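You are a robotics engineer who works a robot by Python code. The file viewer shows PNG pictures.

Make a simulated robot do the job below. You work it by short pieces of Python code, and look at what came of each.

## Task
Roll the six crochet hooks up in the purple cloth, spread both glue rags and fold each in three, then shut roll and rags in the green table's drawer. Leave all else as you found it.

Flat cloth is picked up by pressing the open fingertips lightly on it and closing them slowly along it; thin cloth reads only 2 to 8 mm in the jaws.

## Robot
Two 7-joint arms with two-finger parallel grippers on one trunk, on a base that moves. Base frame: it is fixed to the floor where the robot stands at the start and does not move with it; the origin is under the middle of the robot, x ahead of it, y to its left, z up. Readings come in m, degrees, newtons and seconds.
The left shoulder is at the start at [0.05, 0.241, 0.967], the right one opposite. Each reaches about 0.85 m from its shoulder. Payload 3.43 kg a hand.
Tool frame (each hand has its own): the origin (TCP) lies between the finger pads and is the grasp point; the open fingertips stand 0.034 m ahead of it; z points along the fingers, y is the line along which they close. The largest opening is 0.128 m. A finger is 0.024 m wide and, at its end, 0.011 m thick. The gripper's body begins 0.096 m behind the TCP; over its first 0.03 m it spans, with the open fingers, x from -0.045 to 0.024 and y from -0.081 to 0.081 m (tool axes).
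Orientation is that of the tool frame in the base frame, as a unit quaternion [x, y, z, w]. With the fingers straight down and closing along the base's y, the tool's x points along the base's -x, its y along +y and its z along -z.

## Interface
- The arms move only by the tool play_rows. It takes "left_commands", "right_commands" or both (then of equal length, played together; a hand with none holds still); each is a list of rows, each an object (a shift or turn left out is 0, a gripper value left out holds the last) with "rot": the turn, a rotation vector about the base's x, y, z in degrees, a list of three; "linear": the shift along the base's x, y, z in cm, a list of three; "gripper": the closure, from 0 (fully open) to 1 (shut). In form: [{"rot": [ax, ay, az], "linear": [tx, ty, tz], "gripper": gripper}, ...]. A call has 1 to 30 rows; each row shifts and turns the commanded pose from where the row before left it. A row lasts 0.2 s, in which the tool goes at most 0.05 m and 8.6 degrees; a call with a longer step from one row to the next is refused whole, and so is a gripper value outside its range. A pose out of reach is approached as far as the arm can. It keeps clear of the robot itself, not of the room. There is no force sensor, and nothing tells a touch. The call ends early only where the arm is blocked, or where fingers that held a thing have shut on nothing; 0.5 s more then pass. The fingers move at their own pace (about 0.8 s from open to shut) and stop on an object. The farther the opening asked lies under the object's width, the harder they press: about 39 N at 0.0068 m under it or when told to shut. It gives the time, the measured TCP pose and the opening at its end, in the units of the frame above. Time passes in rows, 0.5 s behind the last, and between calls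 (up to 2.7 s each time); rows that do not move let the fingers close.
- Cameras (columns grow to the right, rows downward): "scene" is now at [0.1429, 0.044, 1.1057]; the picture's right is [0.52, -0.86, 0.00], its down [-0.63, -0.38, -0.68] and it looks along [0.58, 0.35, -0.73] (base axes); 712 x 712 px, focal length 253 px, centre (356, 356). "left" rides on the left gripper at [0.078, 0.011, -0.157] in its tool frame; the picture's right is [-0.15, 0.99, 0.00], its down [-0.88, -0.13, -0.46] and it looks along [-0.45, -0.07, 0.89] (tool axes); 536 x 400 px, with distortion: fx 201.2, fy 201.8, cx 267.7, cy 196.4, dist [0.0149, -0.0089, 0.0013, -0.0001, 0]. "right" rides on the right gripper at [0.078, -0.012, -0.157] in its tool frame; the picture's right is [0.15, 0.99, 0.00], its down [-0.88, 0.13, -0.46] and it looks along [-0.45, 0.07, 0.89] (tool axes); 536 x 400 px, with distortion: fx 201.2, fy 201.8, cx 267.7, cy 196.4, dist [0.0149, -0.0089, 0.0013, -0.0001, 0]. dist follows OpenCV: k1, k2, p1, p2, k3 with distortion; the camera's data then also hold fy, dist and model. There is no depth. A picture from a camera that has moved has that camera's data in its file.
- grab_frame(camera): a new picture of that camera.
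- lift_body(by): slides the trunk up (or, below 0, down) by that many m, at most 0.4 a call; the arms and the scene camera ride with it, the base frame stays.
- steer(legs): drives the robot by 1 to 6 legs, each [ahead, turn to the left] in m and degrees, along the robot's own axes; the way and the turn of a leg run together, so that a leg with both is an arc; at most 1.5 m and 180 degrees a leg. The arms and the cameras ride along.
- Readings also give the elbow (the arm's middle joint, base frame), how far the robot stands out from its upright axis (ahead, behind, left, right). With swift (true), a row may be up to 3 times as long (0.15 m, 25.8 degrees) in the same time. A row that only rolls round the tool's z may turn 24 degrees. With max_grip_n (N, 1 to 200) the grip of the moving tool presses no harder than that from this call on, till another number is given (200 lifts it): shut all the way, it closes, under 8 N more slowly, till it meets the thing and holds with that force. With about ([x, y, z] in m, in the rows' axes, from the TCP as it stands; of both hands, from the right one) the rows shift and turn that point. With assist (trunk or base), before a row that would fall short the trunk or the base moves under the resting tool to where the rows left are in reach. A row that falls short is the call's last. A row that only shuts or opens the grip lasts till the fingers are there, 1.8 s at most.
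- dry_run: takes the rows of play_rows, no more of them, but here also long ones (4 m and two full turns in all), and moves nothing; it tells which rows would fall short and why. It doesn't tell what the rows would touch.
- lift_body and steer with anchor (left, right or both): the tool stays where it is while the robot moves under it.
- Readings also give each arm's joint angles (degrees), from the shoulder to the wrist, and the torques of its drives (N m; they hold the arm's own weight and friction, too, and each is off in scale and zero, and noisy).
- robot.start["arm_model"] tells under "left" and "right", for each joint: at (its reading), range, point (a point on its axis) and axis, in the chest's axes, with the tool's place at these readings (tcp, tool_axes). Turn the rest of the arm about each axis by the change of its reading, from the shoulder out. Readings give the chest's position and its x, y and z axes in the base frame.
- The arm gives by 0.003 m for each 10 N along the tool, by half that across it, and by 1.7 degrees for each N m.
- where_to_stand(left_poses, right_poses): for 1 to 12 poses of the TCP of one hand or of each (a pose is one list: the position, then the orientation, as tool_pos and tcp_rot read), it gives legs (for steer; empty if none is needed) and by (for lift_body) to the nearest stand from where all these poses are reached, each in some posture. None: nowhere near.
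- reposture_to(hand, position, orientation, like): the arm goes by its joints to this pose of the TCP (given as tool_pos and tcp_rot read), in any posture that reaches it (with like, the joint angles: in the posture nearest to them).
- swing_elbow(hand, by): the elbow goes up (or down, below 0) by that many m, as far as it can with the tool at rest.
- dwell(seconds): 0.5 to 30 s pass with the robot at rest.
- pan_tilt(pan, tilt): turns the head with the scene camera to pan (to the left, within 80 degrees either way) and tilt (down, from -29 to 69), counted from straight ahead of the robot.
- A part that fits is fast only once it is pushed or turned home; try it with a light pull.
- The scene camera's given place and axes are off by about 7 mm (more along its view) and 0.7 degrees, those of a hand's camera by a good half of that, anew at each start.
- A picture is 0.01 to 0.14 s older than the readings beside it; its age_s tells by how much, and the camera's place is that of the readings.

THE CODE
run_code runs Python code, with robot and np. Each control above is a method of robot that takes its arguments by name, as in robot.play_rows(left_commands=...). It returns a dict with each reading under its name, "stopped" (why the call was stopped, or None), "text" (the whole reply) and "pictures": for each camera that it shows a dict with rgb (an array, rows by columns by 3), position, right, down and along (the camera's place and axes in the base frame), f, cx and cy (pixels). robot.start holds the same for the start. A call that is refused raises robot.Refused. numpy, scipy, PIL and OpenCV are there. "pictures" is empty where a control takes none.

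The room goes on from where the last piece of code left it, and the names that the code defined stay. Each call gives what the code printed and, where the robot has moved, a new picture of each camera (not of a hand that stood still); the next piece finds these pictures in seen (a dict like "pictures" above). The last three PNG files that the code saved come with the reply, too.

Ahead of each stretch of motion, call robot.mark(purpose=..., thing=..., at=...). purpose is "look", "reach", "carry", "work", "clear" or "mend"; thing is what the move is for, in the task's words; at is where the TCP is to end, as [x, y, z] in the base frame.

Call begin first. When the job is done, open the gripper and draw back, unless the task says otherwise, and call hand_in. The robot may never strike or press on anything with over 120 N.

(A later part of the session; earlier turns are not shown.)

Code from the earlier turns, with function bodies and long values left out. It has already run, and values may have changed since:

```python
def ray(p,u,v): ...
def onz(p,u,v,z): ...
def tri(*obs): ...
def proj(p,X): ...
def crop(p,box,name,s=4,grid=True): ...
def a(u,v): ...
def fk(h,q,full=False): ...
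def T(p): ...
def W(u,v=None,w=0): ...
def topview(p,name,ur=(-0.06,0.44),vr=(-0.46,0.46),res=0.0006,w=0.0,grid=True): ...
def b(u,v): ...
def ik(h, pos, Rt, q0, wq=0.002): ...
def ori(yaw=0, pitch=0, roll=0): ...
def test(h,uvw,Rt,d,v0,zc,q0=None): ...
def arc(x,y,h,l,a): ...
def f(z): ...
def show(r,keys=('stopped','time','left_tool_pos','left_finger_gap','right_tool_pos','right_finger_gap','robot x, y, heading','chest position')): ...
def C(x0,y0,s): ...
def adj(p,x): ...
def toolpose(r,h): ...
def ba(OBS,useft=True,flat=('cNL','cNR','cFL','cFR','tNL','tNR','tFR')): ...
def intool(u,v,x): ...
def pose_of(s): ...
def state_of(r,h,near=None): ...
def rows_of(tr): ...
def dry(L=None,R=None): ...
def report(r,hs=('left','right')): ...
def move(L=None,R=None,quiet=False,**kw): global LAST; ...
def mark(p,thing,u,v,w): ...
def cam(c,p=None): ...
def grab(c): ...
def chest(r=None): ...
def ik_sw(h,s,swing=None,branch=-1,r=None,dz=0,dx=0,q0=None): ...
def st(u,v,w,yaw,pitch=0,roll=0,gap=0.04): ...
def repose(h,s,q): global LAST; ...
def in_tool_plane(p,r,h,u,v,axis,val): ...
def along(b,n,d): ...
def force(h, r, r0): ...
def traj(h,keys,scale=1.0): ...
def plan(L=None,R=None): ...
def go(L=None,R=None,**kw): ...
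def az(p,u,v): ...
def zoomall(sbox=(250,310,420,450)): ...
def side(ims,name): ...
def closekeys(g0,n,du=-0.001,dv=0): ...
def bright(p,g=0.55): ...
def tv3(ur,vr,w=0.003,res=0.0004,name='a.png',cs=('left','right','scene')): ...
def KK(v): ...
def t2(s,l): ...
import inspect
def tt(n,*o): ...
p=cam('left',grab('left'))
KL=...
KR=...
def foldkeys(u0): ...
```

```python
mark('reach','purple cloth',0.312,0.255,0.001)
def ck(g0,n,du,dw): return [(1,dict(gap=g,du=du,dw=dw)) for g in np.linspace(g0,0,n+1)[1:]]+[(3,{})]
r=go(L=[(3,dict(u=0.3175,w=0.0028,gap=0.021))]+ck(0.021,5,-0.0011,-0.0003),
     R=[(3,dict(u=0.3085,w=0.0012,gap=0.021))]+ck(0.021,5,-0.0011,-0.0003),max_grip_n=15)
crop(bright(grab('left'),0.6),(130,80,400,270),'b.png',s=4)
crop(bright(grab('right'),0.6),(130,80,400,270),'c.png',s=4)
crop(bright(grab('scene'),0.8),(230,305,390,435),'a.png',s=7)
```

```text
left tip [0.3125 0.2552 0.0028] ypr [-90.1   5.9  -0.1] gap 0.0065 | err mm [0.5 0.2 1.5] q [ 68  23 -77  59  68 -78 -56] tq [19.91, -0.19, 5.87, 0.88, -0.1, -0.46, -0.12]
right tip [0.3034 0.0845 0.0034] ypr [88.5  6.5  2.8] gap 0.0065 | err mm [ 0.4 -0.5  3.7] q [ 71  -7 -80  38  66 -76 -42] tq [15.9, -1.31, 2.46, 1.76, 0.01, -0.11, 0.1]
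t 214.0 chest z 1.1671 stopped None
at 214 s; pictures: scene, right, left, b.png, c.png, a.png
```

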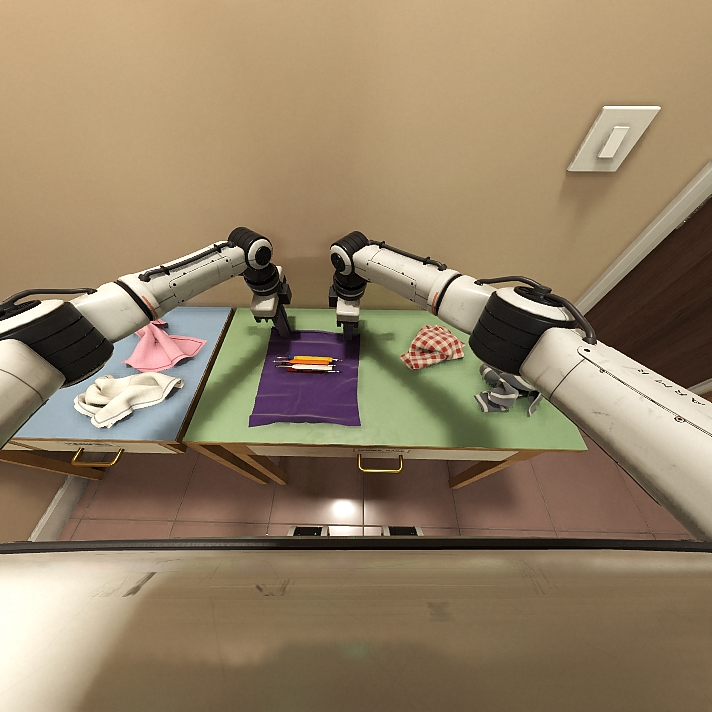

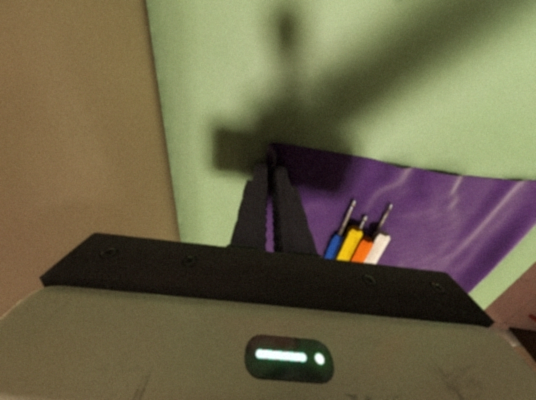

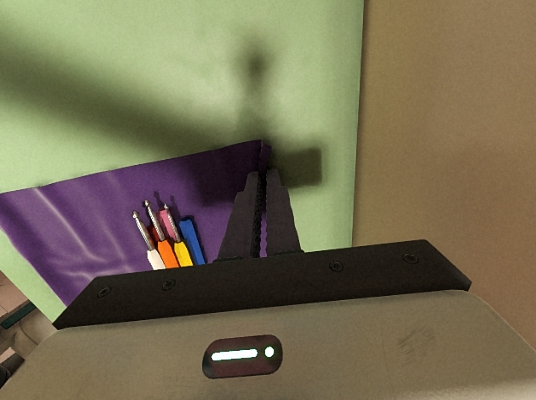

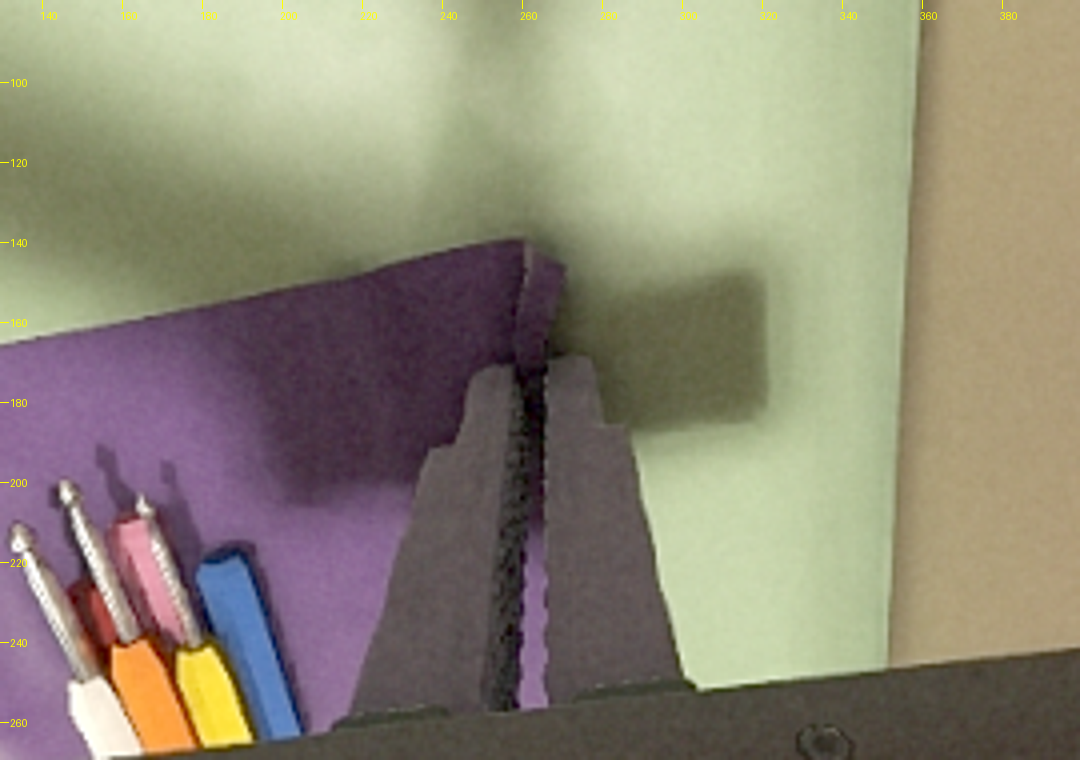

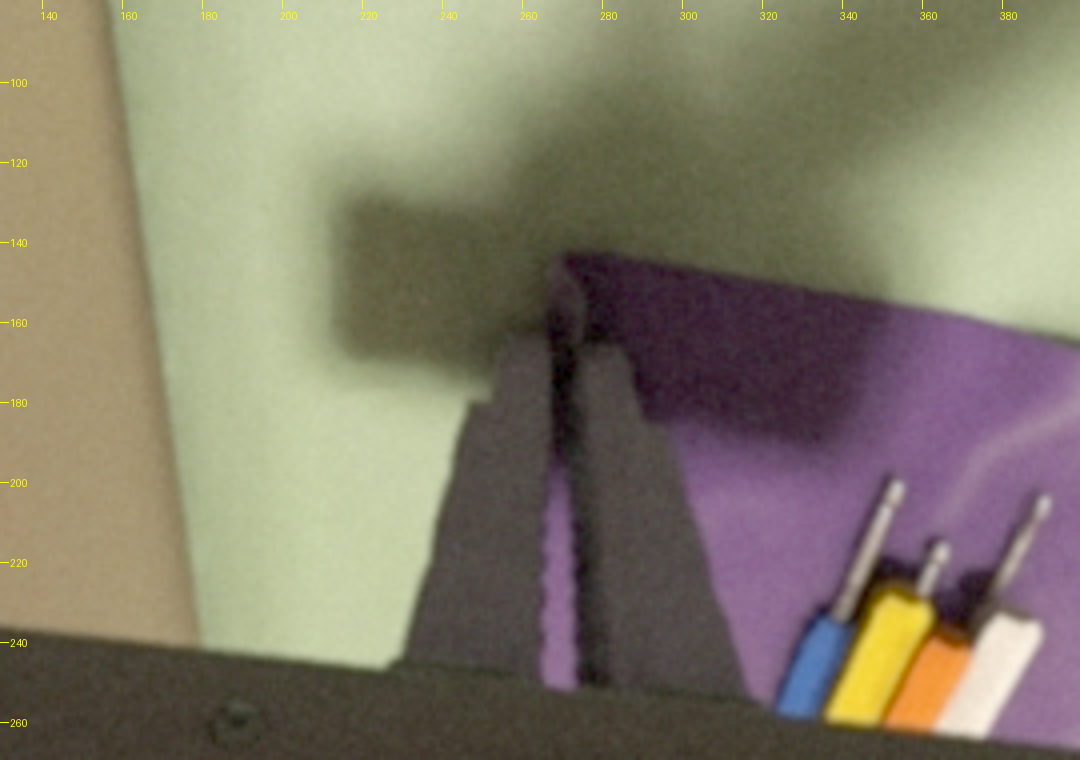

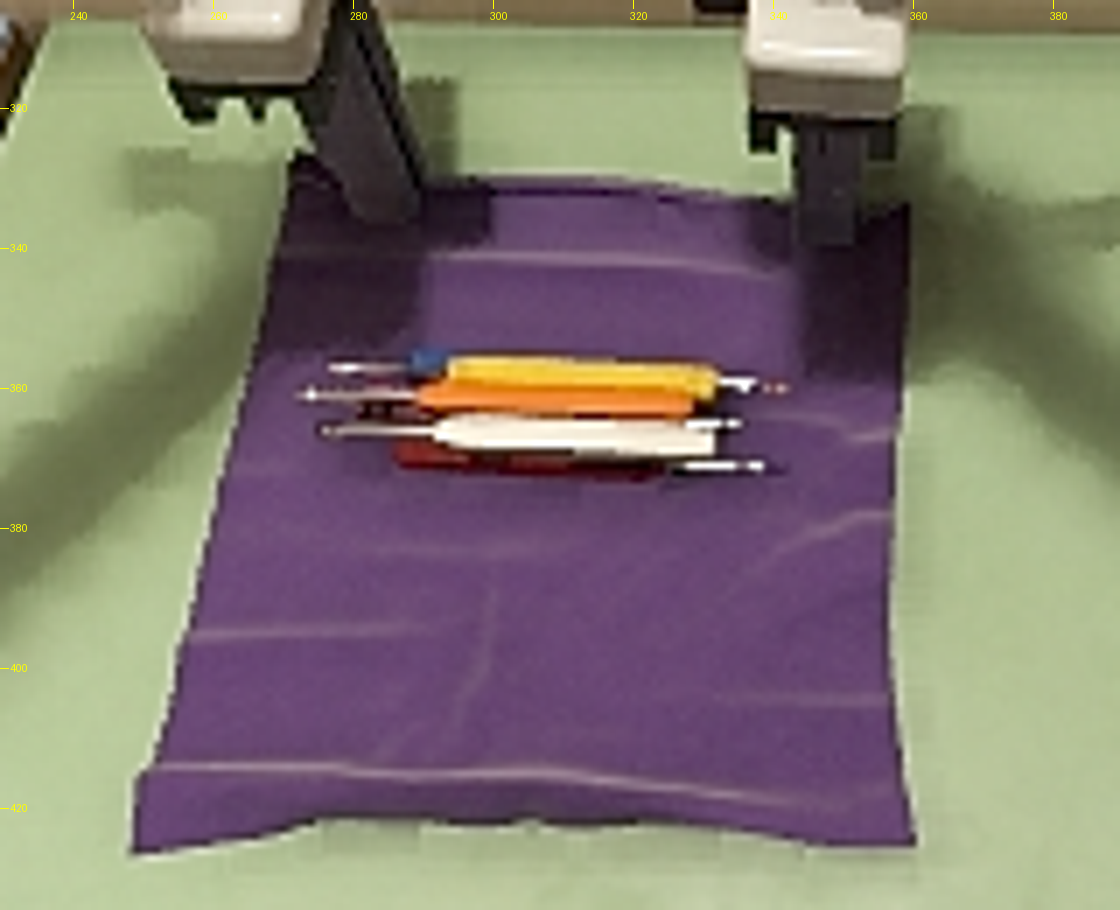

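```python
mark('work','purple cloth',0.168,0.255,0.02)
def fold1(s):
    return [(1,dict(dw=0.008)),(2,dict(u=0.303-s*0.95,w=0.034-s*0.3,pitch=10)),(2,dict(u=0.273-s*0.6,w=0.066-s*0.7,pitch=16,roll=0)),(2,dict(u=0.232,w=0.080-s,pitch=23)),
            (2,dict(u=0.196+s*0.5,w=0.071-s*0.8,pitch=30)),(2,dict(u=0.173+s*0.7,w=0.047-s*0.3,pitch=36)),(3,dict(u=0.167+s*0.5,w=0.021,pitch=40))]
r=go(L=fold1(0),R=fold1(0.007),max_grip_n=15)
crop(bright(grab('left'),0.6),(130,80,400,270),'b.png',s=4)
crop(bright(grab('right'),0.6),(130,80,400,270),'c.png',s=4)
crop(bright(grab('scene'),0.8),(230,305,390,435),'a.png',s=7)
```

```text
left tip [0.1671 0.255  0.0205] ypr [-89.7  39.8   0. ] gap 0.0070 | err mm [ 0.1  0.  -0.5] q [ 49  54 -87 127  12 -73  -6] tq [12.19, 1.52, 7.18, 3.64, -0.8, -0.17, -0.09]
right tip [0.1699 0.0844 0.0218] ypr [88.  40.  -0.1] gap 0.0018 | err mm [-0.6 -0.6  0.8] q [  66    8 -104  105   24  -91   18] tq [14.61, -1.26, 4.67, 2.54, -0.58, -0.11, 0.04]
t 217.3 chest z 1.1668 stopped None
at 217 s; pictures: scene, right, left, b.png, c.png, a.png
```

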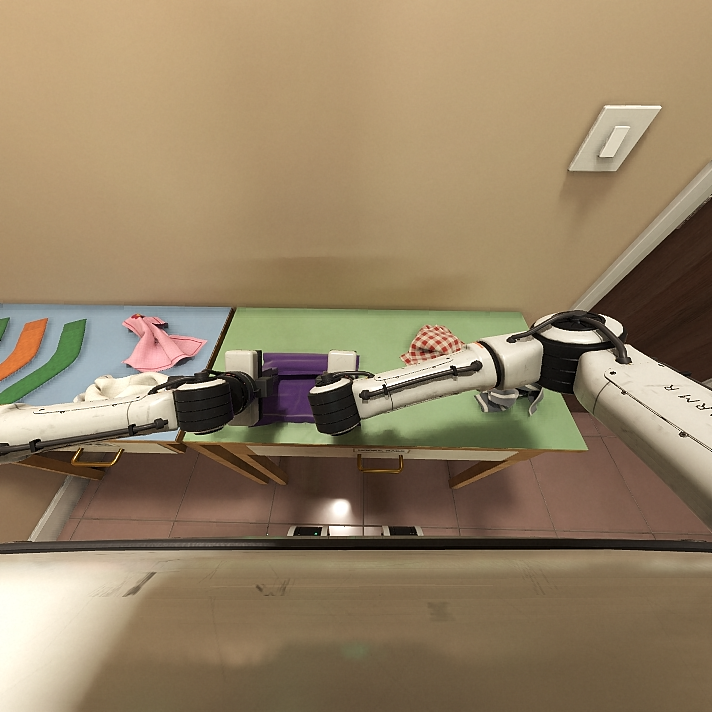

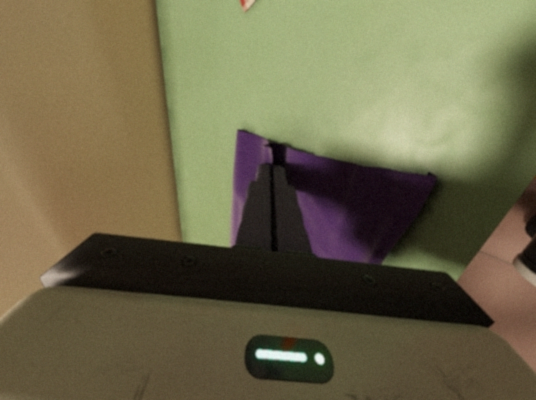

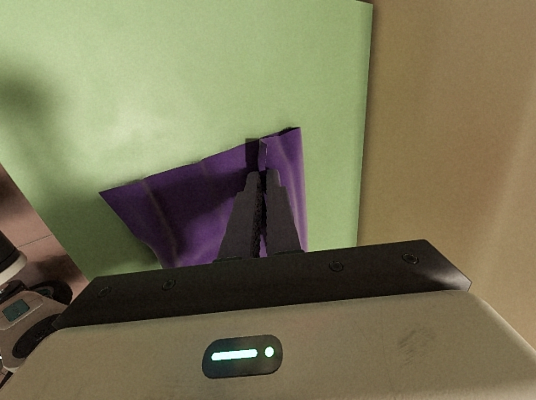

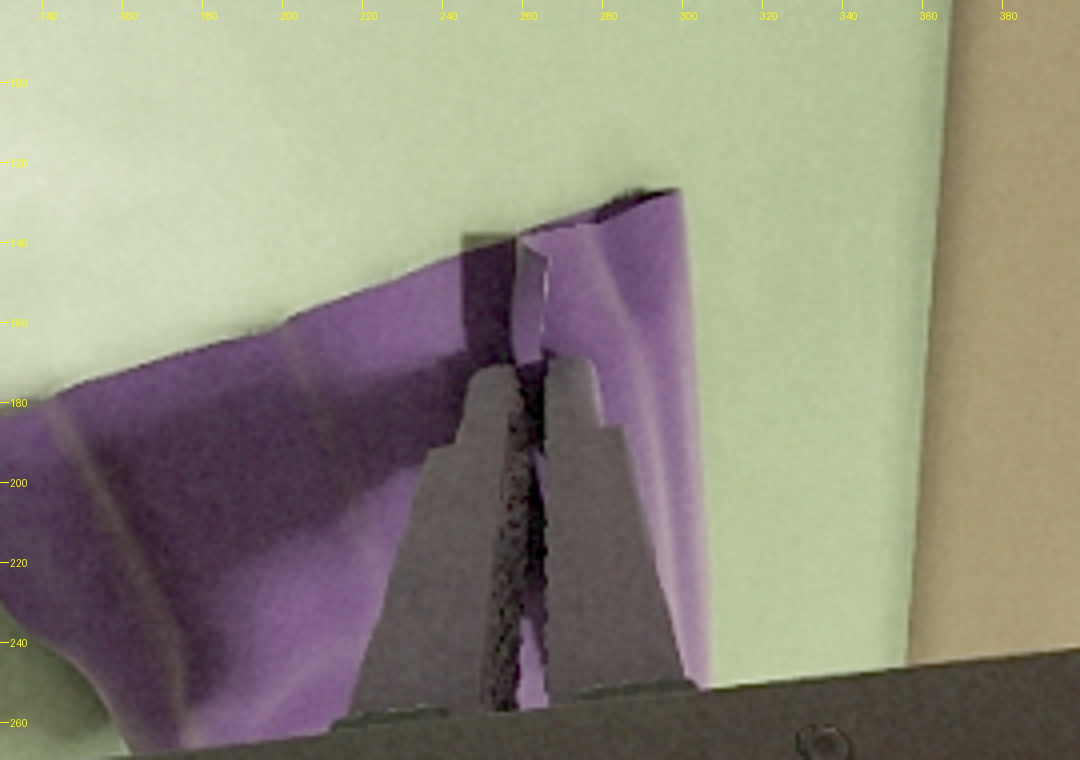

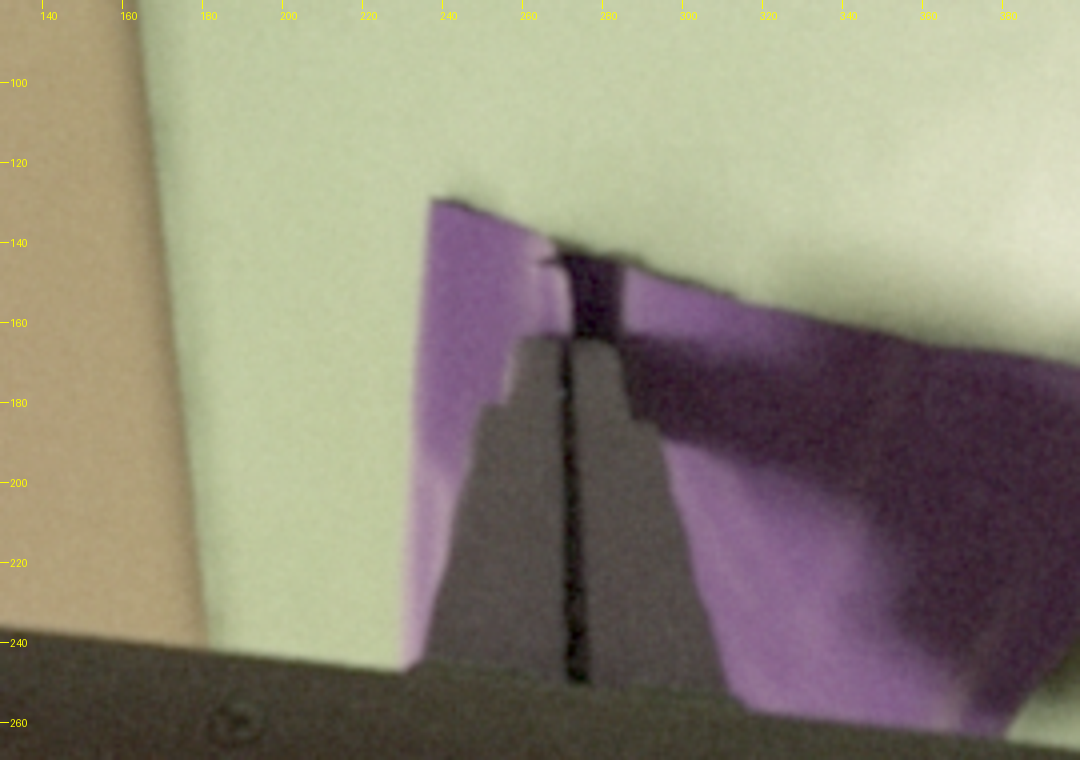

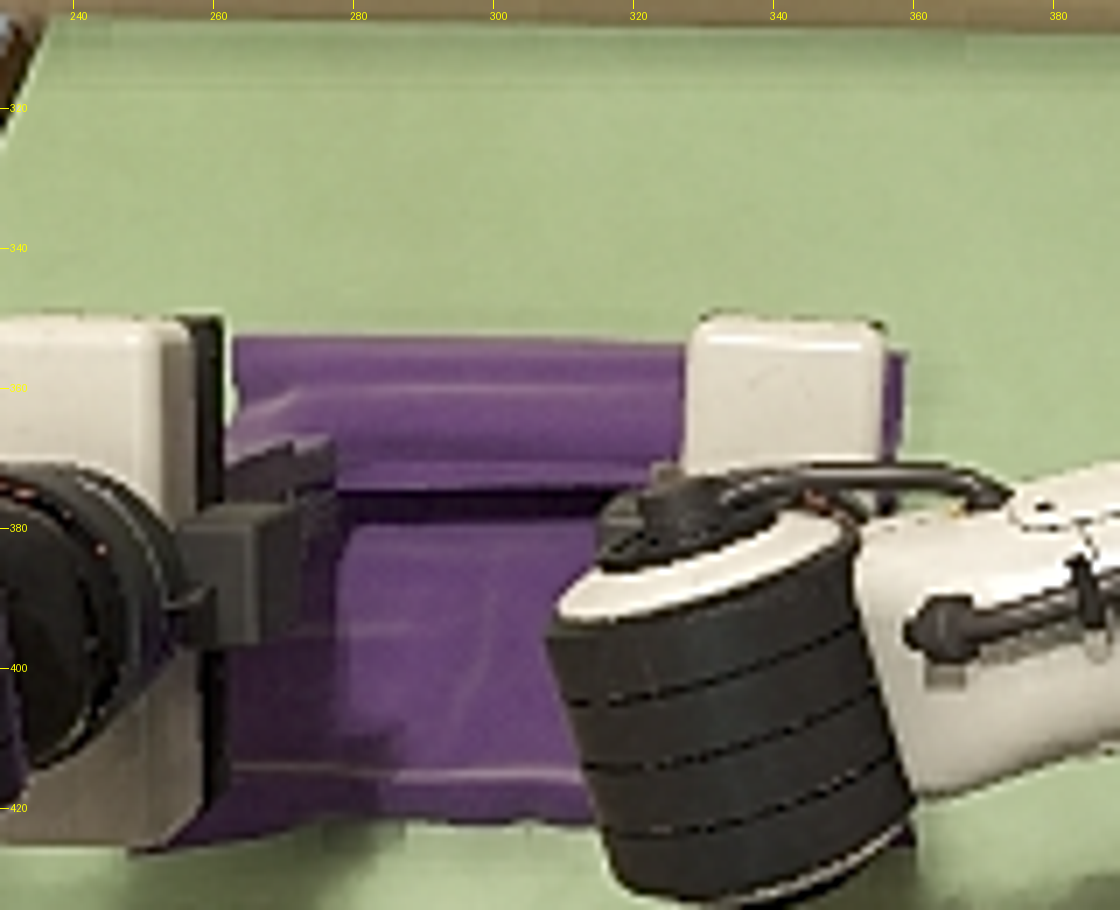

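```python
ps=cam('scene',grab('scene'));pr=cam('right',grab('right'));pl=cam('left',grab('left'))
cs=C(230,305,7);ch=C(130,80,4)
tt('fold left end',(ps,*cs(235,338)),(pl,*ch(680,190)))
tt('fold right end',(ps,*cs(907,353)),(pr,*ch(432,200)))
for w in (0.015,0.025): print('mid far',w,T(onz(ps,*cs(520,340),0.75+w)).round(4),'edge',T(onz(ps,*cs(520,492),0.75+w)).round(4))
crop(bright(pl,0.55),(220,110,330,200),'b.png',s=10)
crop(bright(pr,0.55),(220,110,330,200),'c.png',s=10)
```

```text
fold left end [0.2302 0.2952 0.017 ] [0.001, 0.001]
fold right end [0.2377 0.052  0.0042] [0.0014, 0.0014]
mid far 0.015 [0.234  0.1927 0.015 ] edge [0.1696 0.184  0.015 ]
mid far 0.025 [0.2269 0.1901 0.025 ] edge [0.1636 0.1815 0.025 ]
at 217 s; pictures: b.png, c.png
```

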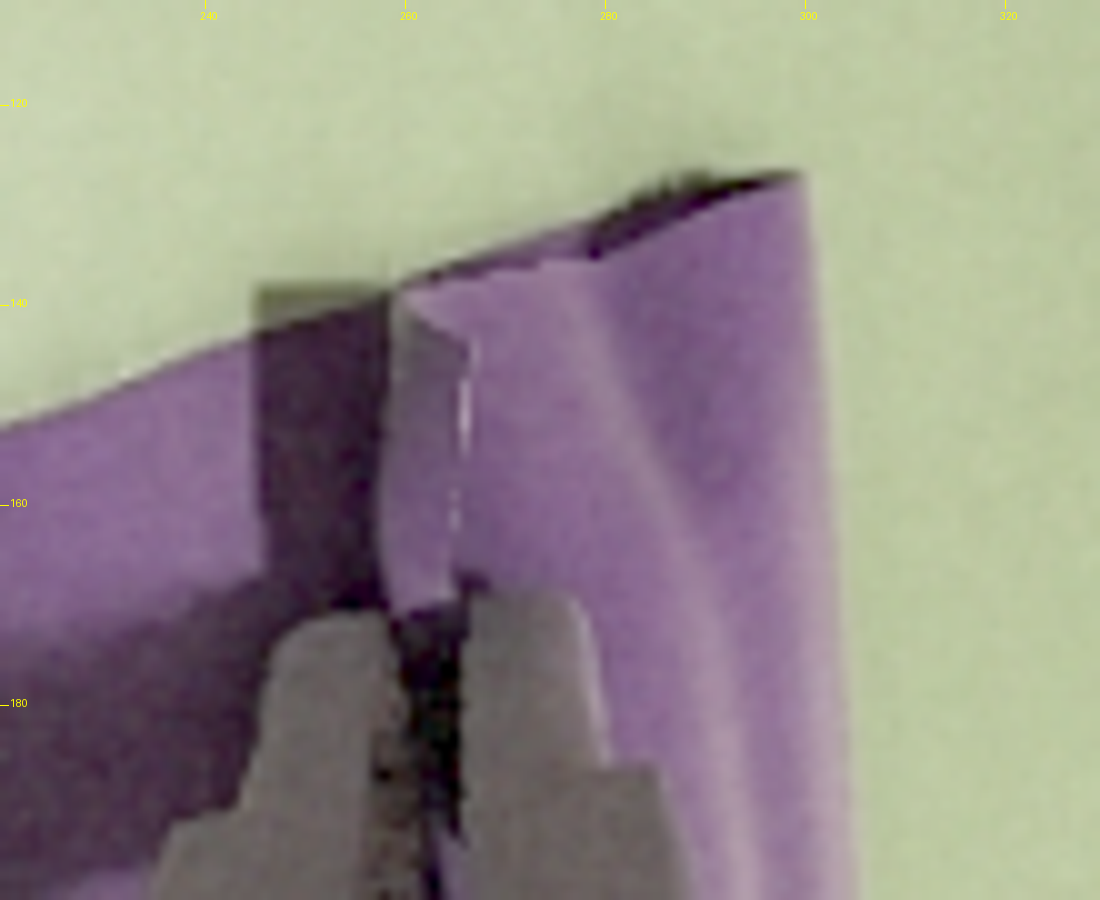

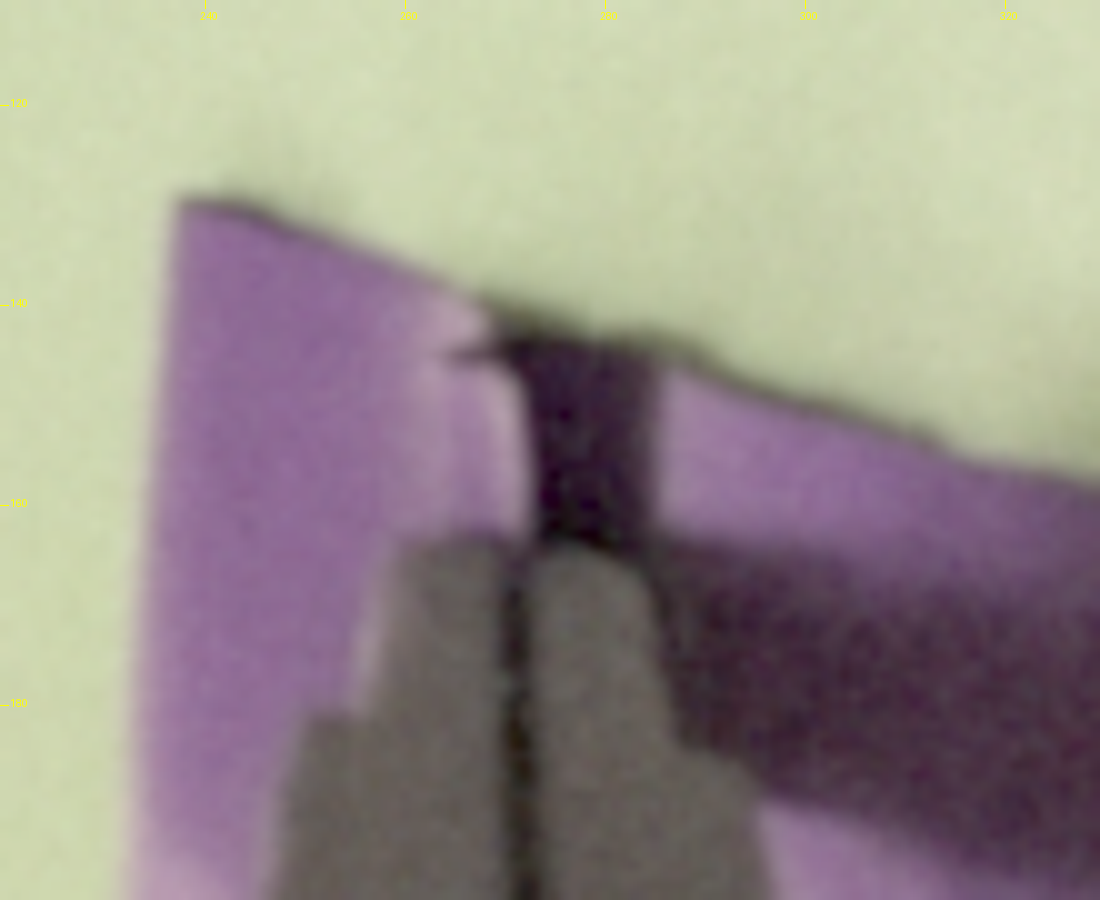

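```python
mark('work','purple cloth',0.168,0.255,0.014)
r=go(L=[(2,dict(u=0.168,w=0.0145)),(1,dict(gap=0.014))],R=[(2,dict(u=0.171,w=0.0135)),(1,dict(gap=0.014))],max_grip_n=15)
mark('reach','purple cloth',0.058,0.255,0.03)
K=lambda: [(2,dict(du=-0.022,dw=0.003)),(3,dict(u=0.105,w=0.04,pitch=22,gap=0.024)),(4,dict(u=0.058,w=0.03,pitch=0))]
r=go(L=K(),R=K(),max_grip_n=15)
tv3((0.0,0.28),(0.0,0.34),w=0.002,res=0.0004,cs=('left','right'))
crop(bright(grab('left'),0.6),(200,60,470,270),'b.png',s=4)
crop(bright(grab('scene'),0.8),(230,305,390,435),'c.png',s=7)
```

```text
left tip [0.1682 0.2548 0.0133] ypr [-89.8  40.    0. ] gap 0.0138 | err mm [ 0.2 -0.2 -1.2] q [ 48  53 -88 126  11 -72  -6] tq [12.57, 2.1, 7.16, 4.12, -0.83, 0.0, -0.1]
right tip [0.1707 0.0842 0.014 ] ypr [88.  40.  -0.1] gap 0.0138 | err mm [-0.3 -0.8  0.5] q [  66    8 -105  104   23  -90   19] tq [13.87, -1.81, 4.57, 2.68, -0.66, 0.0, 0.08]
t 218.4 chest z 1.1668 stopped None
left tip [0.0583 0.2553 0.0297] ypr [-90.    0.1   0.1] gap 0.0250 | err mm [ 0.3  0.3 -0.3] q [ 60  52 -80 123  67 -88 -21] tq [14.02, 1.62, 8.02, 2.73, -0.06, 0.03, -0.1]
right tip [0.0577 0.0837 0.0302] ypr [88.2  0.3 -0.3] gap 0.0247 | err mm [-0.3 -1.3  0.2] q [ 64  10 -86 102  65 -95   3] tq [14.4, -2.56, 4.53, 3.01, -0.18, 0.09, 0.16]
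t 220.7 chest z 1.1659 stopped None
at 221 s; pictures: scene, right, left, a.png, b.png, c.png
```

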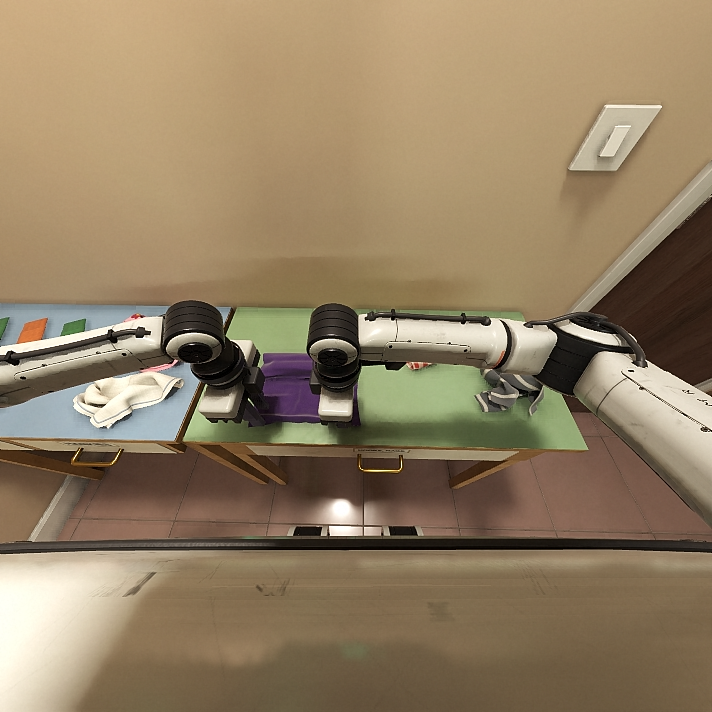

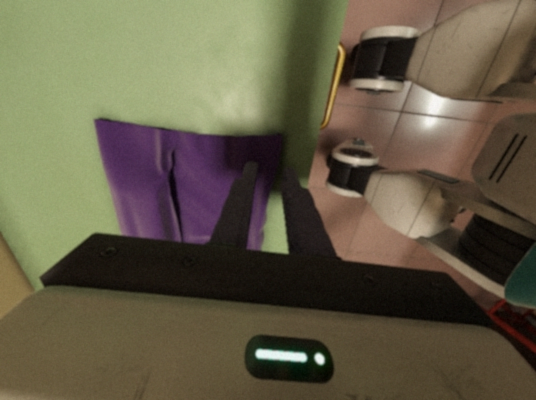

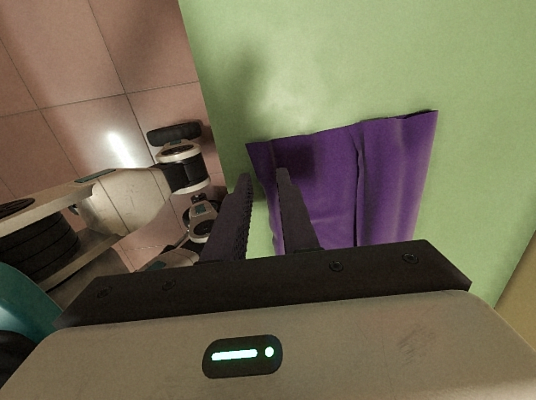

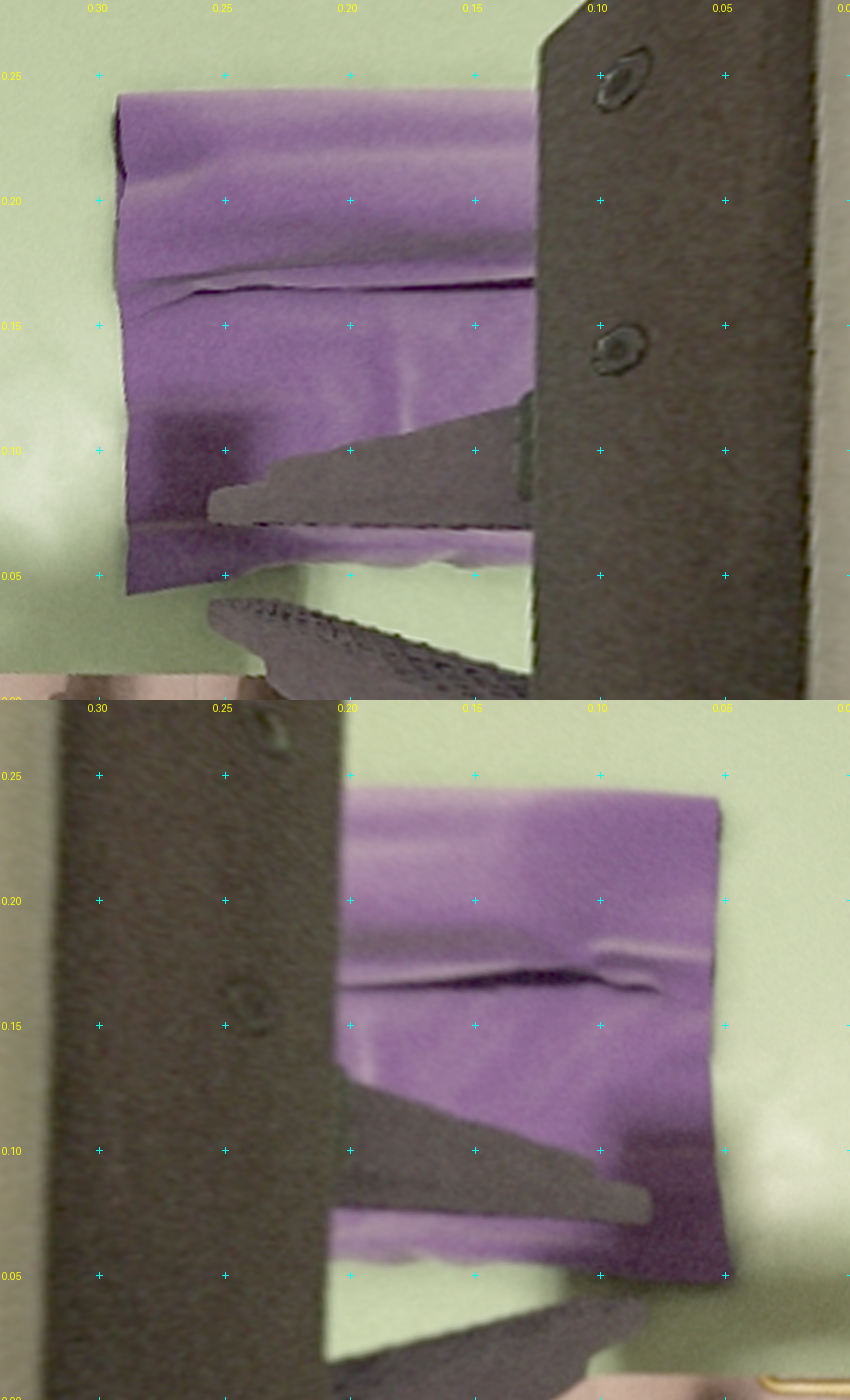

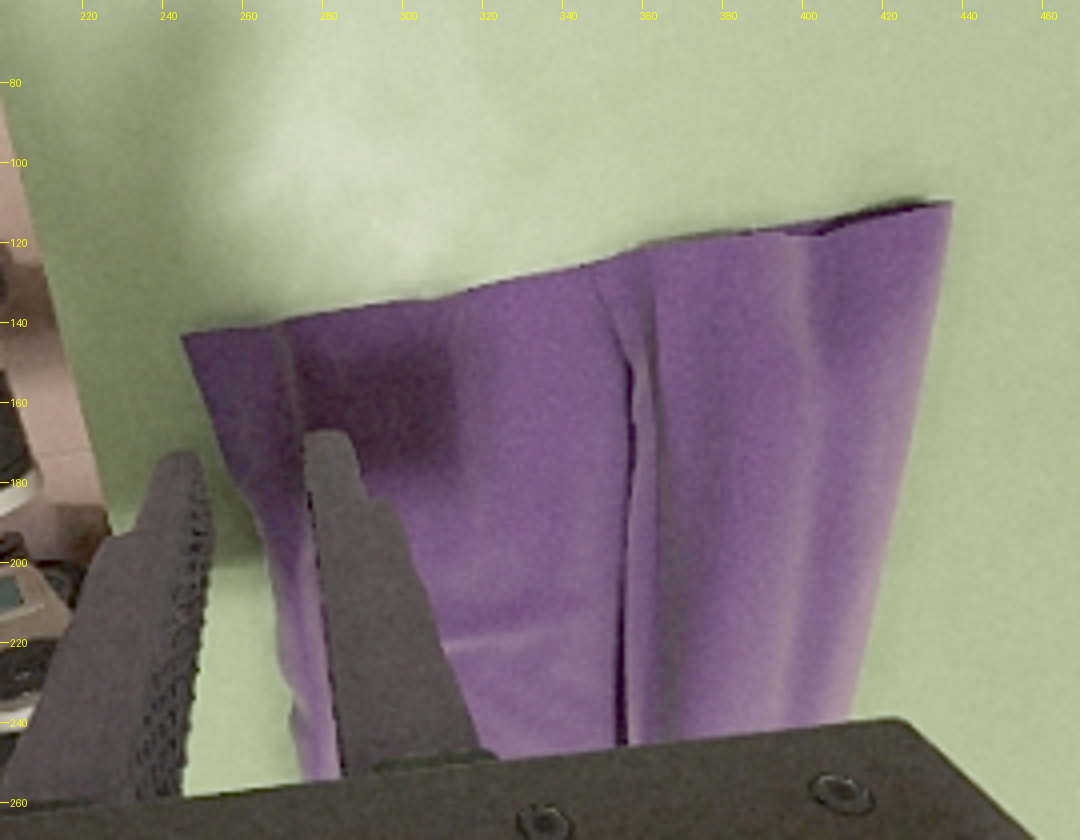

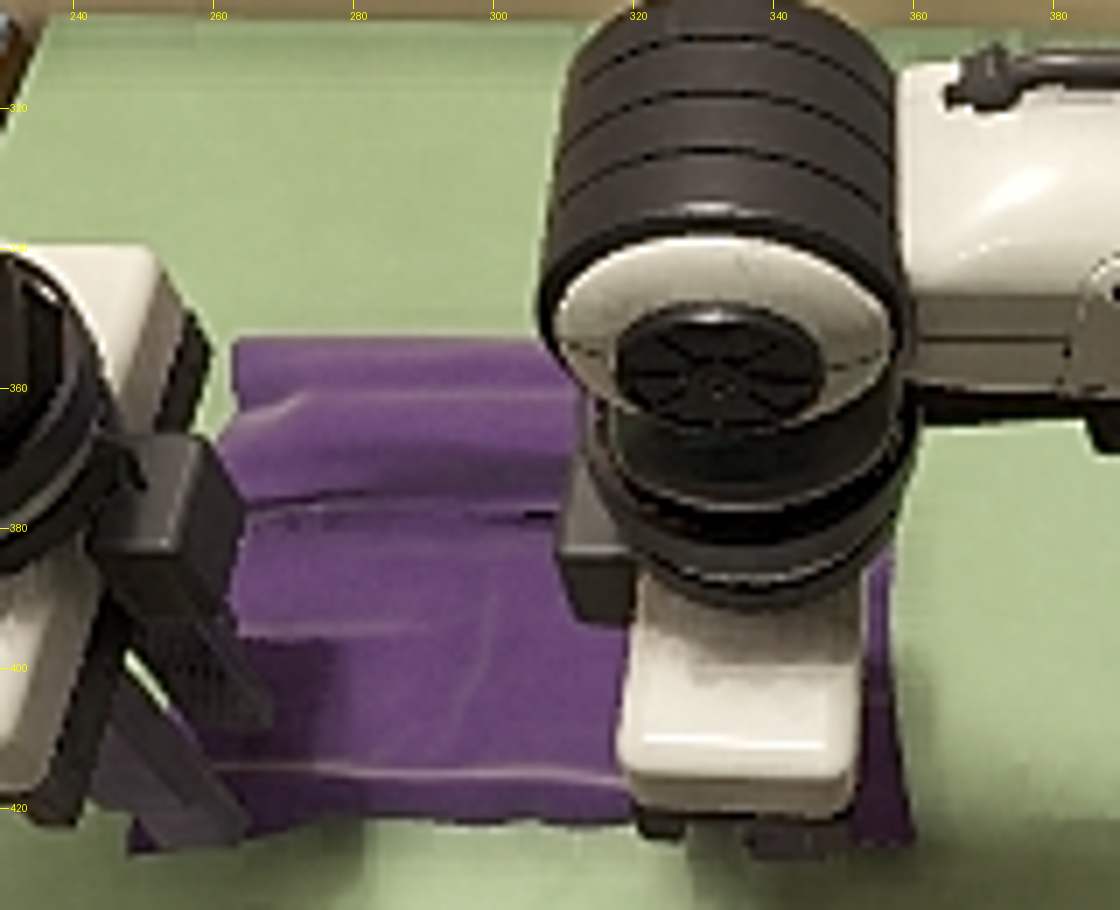

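```python
mark('reach','purple cloth',0.064,0.255,-0.001)
r=go(L=[(3,dict(u=0.055,w=-0.0005,gap=0.022))]+ck(0.022,6,0.0014,0),
     R=[(3,dict(u=0.0565,w=-0.001,gap=0.022,yaw=92))]+ck(0.022,6,0.0014,0),max_grip_n=15)
crop(bright(grab('left'),0.5),(200,100,400,250),'b.png',s=5)
crop(bright(grab('right'),0.5),(130,100,330,250),'c.png',s=5)
crop(bright(grab('scene'),0.8),(230,335,390,435),'a.png',s=7)
```

```text
left tip [0.0634 0.2547 0.0011] ypr [-90.2  -0.1  -0.2] gap 0.0018 | err mm [-0.  -0.3  1.6] q [ 58  50 -82 119  64 -85 -23] tq [11.75, 1.57, 6.44, 1.58, -0.45, 0.21, -0.05]
right tip [0.0641 0.0847 0.0011] ypr [92.4  0.4  0.3] gap 0.0021 | err mm [-0.8 -0.3  2.1] q [ 62  10 -88  98  62 -91  -3] tq [13.02, -0.49, 3.82, 2.03, -0.36, 0.09, 0.09]
t 223.3 chest z 1.1659 stopped None
at 223 s; pictures: scene, right, left, b.png, c.png, a.png
```

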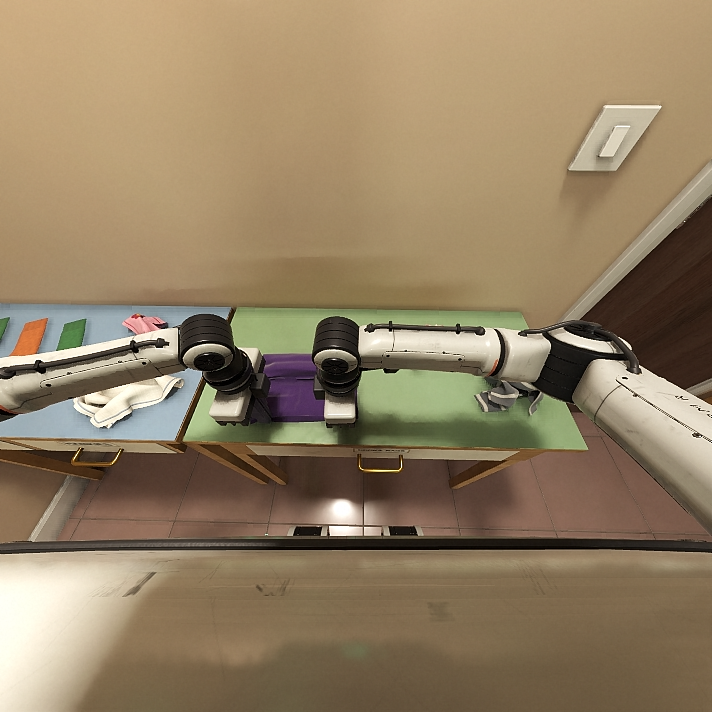

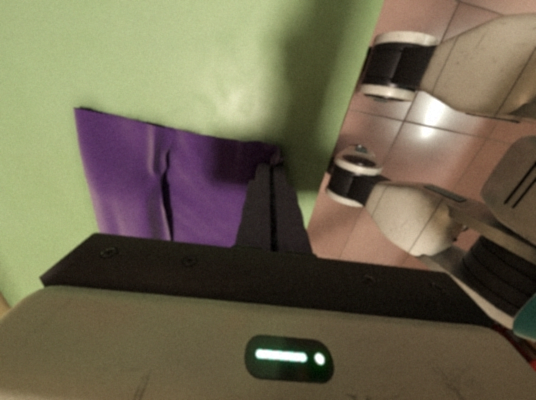

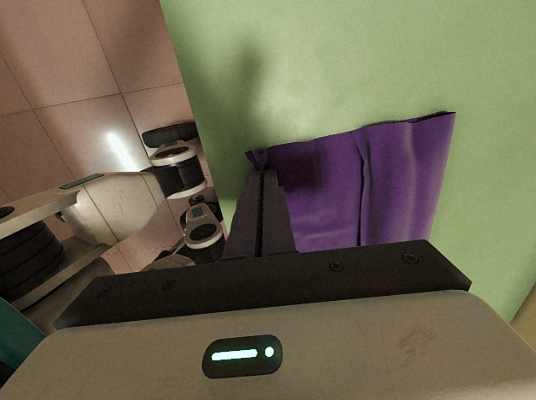

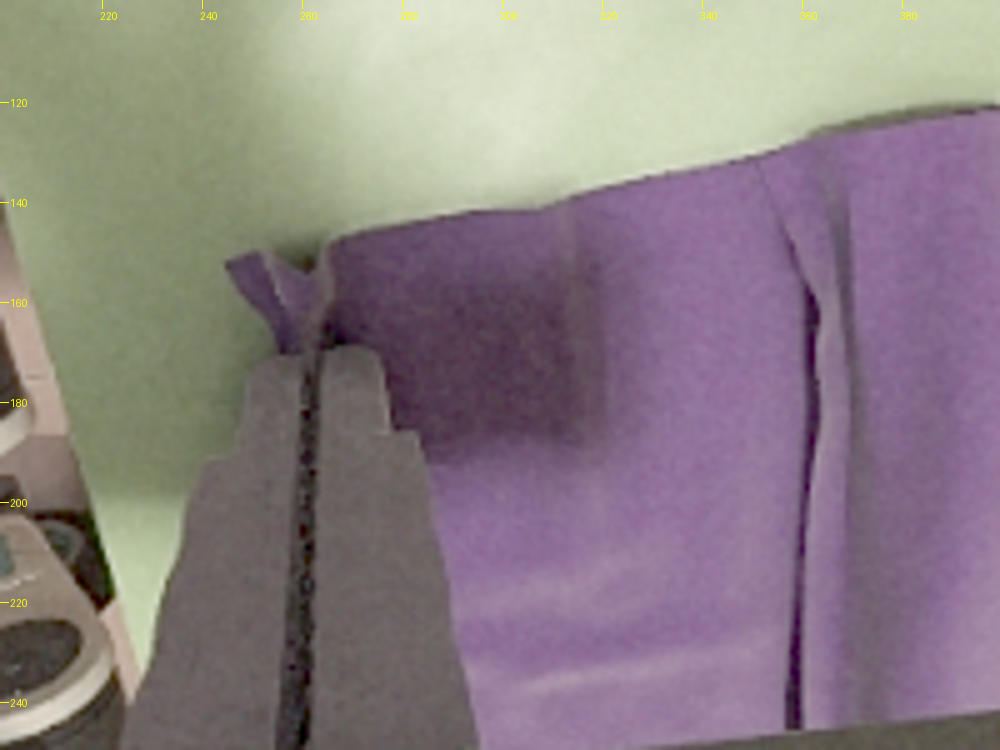

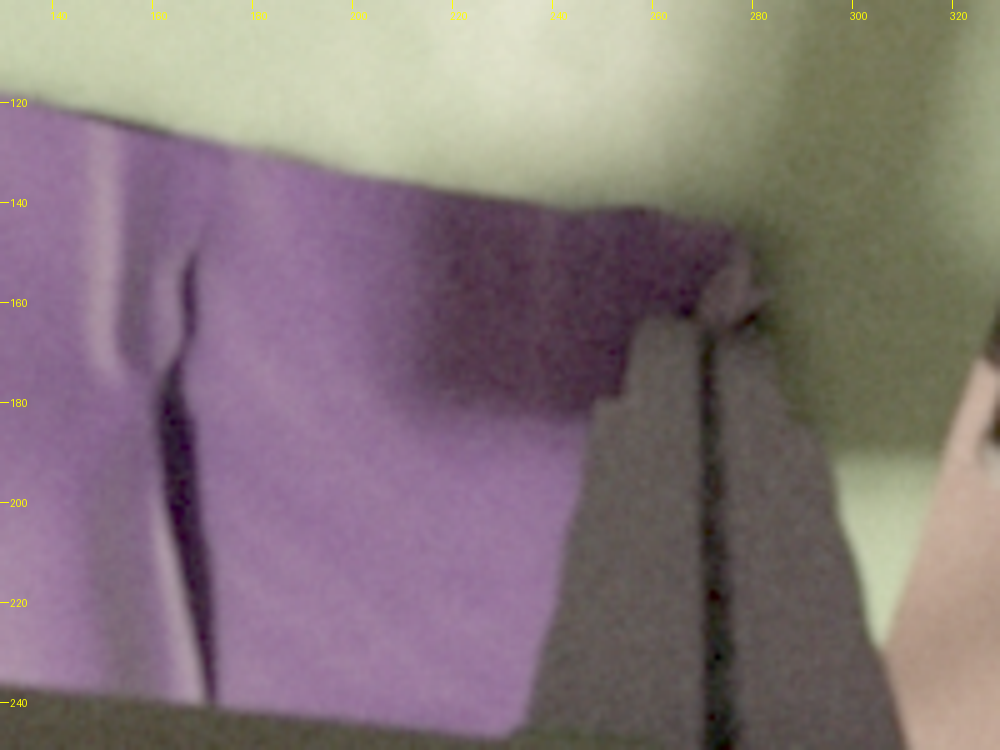

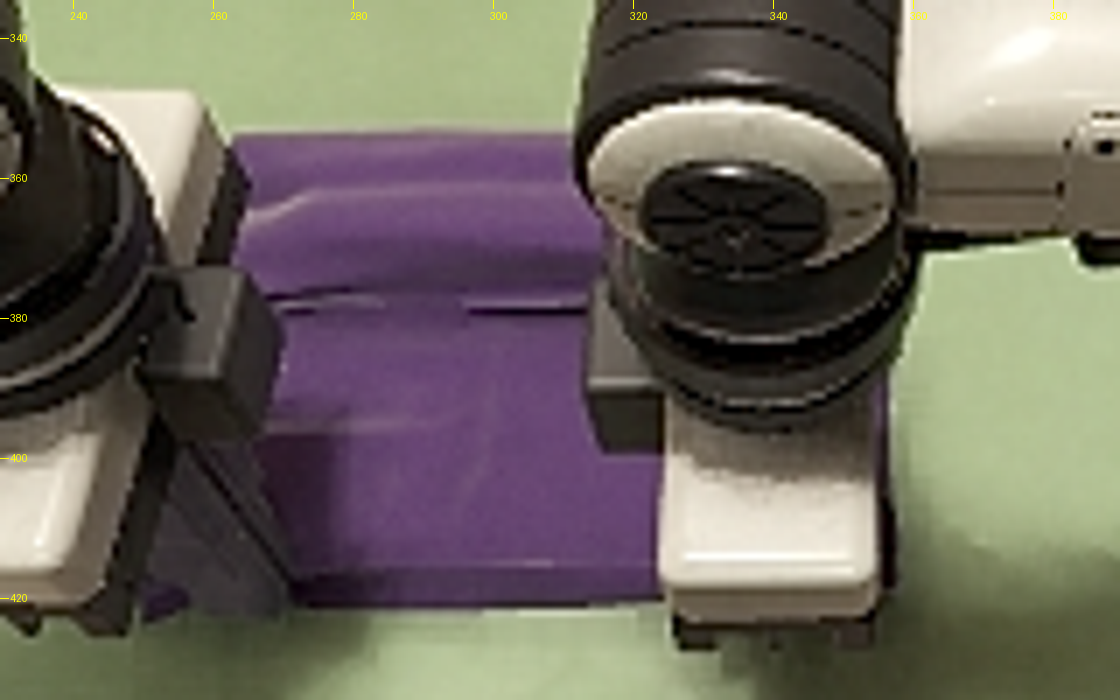

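```python
mark('work','purple cloth',0.256,0.255,0.008)
def P(c,rad,a): return dict(u=c[0]+rad*np.cos(np.radians(a)),w=c[1]+rad*np.sin(np.radians(a)))
c1=(0.176,0.003);c2=(0.18,0.027)
K=[(1,dict(dw=0.008))]+[(2,P(c1,0.110,a)) for a in (155,128,102)]+[(2,P(c2,0.085,a)) for a in (72,42,14)]+[(3,dict(u=0.257,w=0.010,pitch=-4))]
KR=[(n,dict(d)) for n,d in K];KR[2][1]['yaw']=90
r=go(L=K,R=KR,max_grip_n=15)
crop(bright(grab('left'),0.55),(130,80,400,270),'b.png',s=4)
crop(bright(grab('right'),0.55),(130,80,400,270),'c.png',s=4)
crop(bright(grab('scene'),0.8),(230,305,390,405),'a.png',s=7)
```

```text
left tip [0.2576 0.2551 0.0094] ypr [-90.2  -3.9  -0.2] gap 0.0018 | err mm [ 0.6  0.1 -0.6] q [ 69  25 -79  63  75 -87 -55] tq [22.0, 0.44, 7.51, 1.78, -0.33, -0.17, -0.03]
right tip [0.2564 0.0842 0.0109] ypr [90.3 -3.7 -0. ] gap 0.0021 | err mm [-0.6 -0.8  0.9] q [ 71  -9 -78  35  70 -86 -45] tq [19.4, -1.39, 2.74, 2.48, -0.21, -0.01, 0.15]
t 227.0 chest z 1.1663 stopped None
at 227 s; pictures: scene, right, left, b.png, c.png, a.png
```

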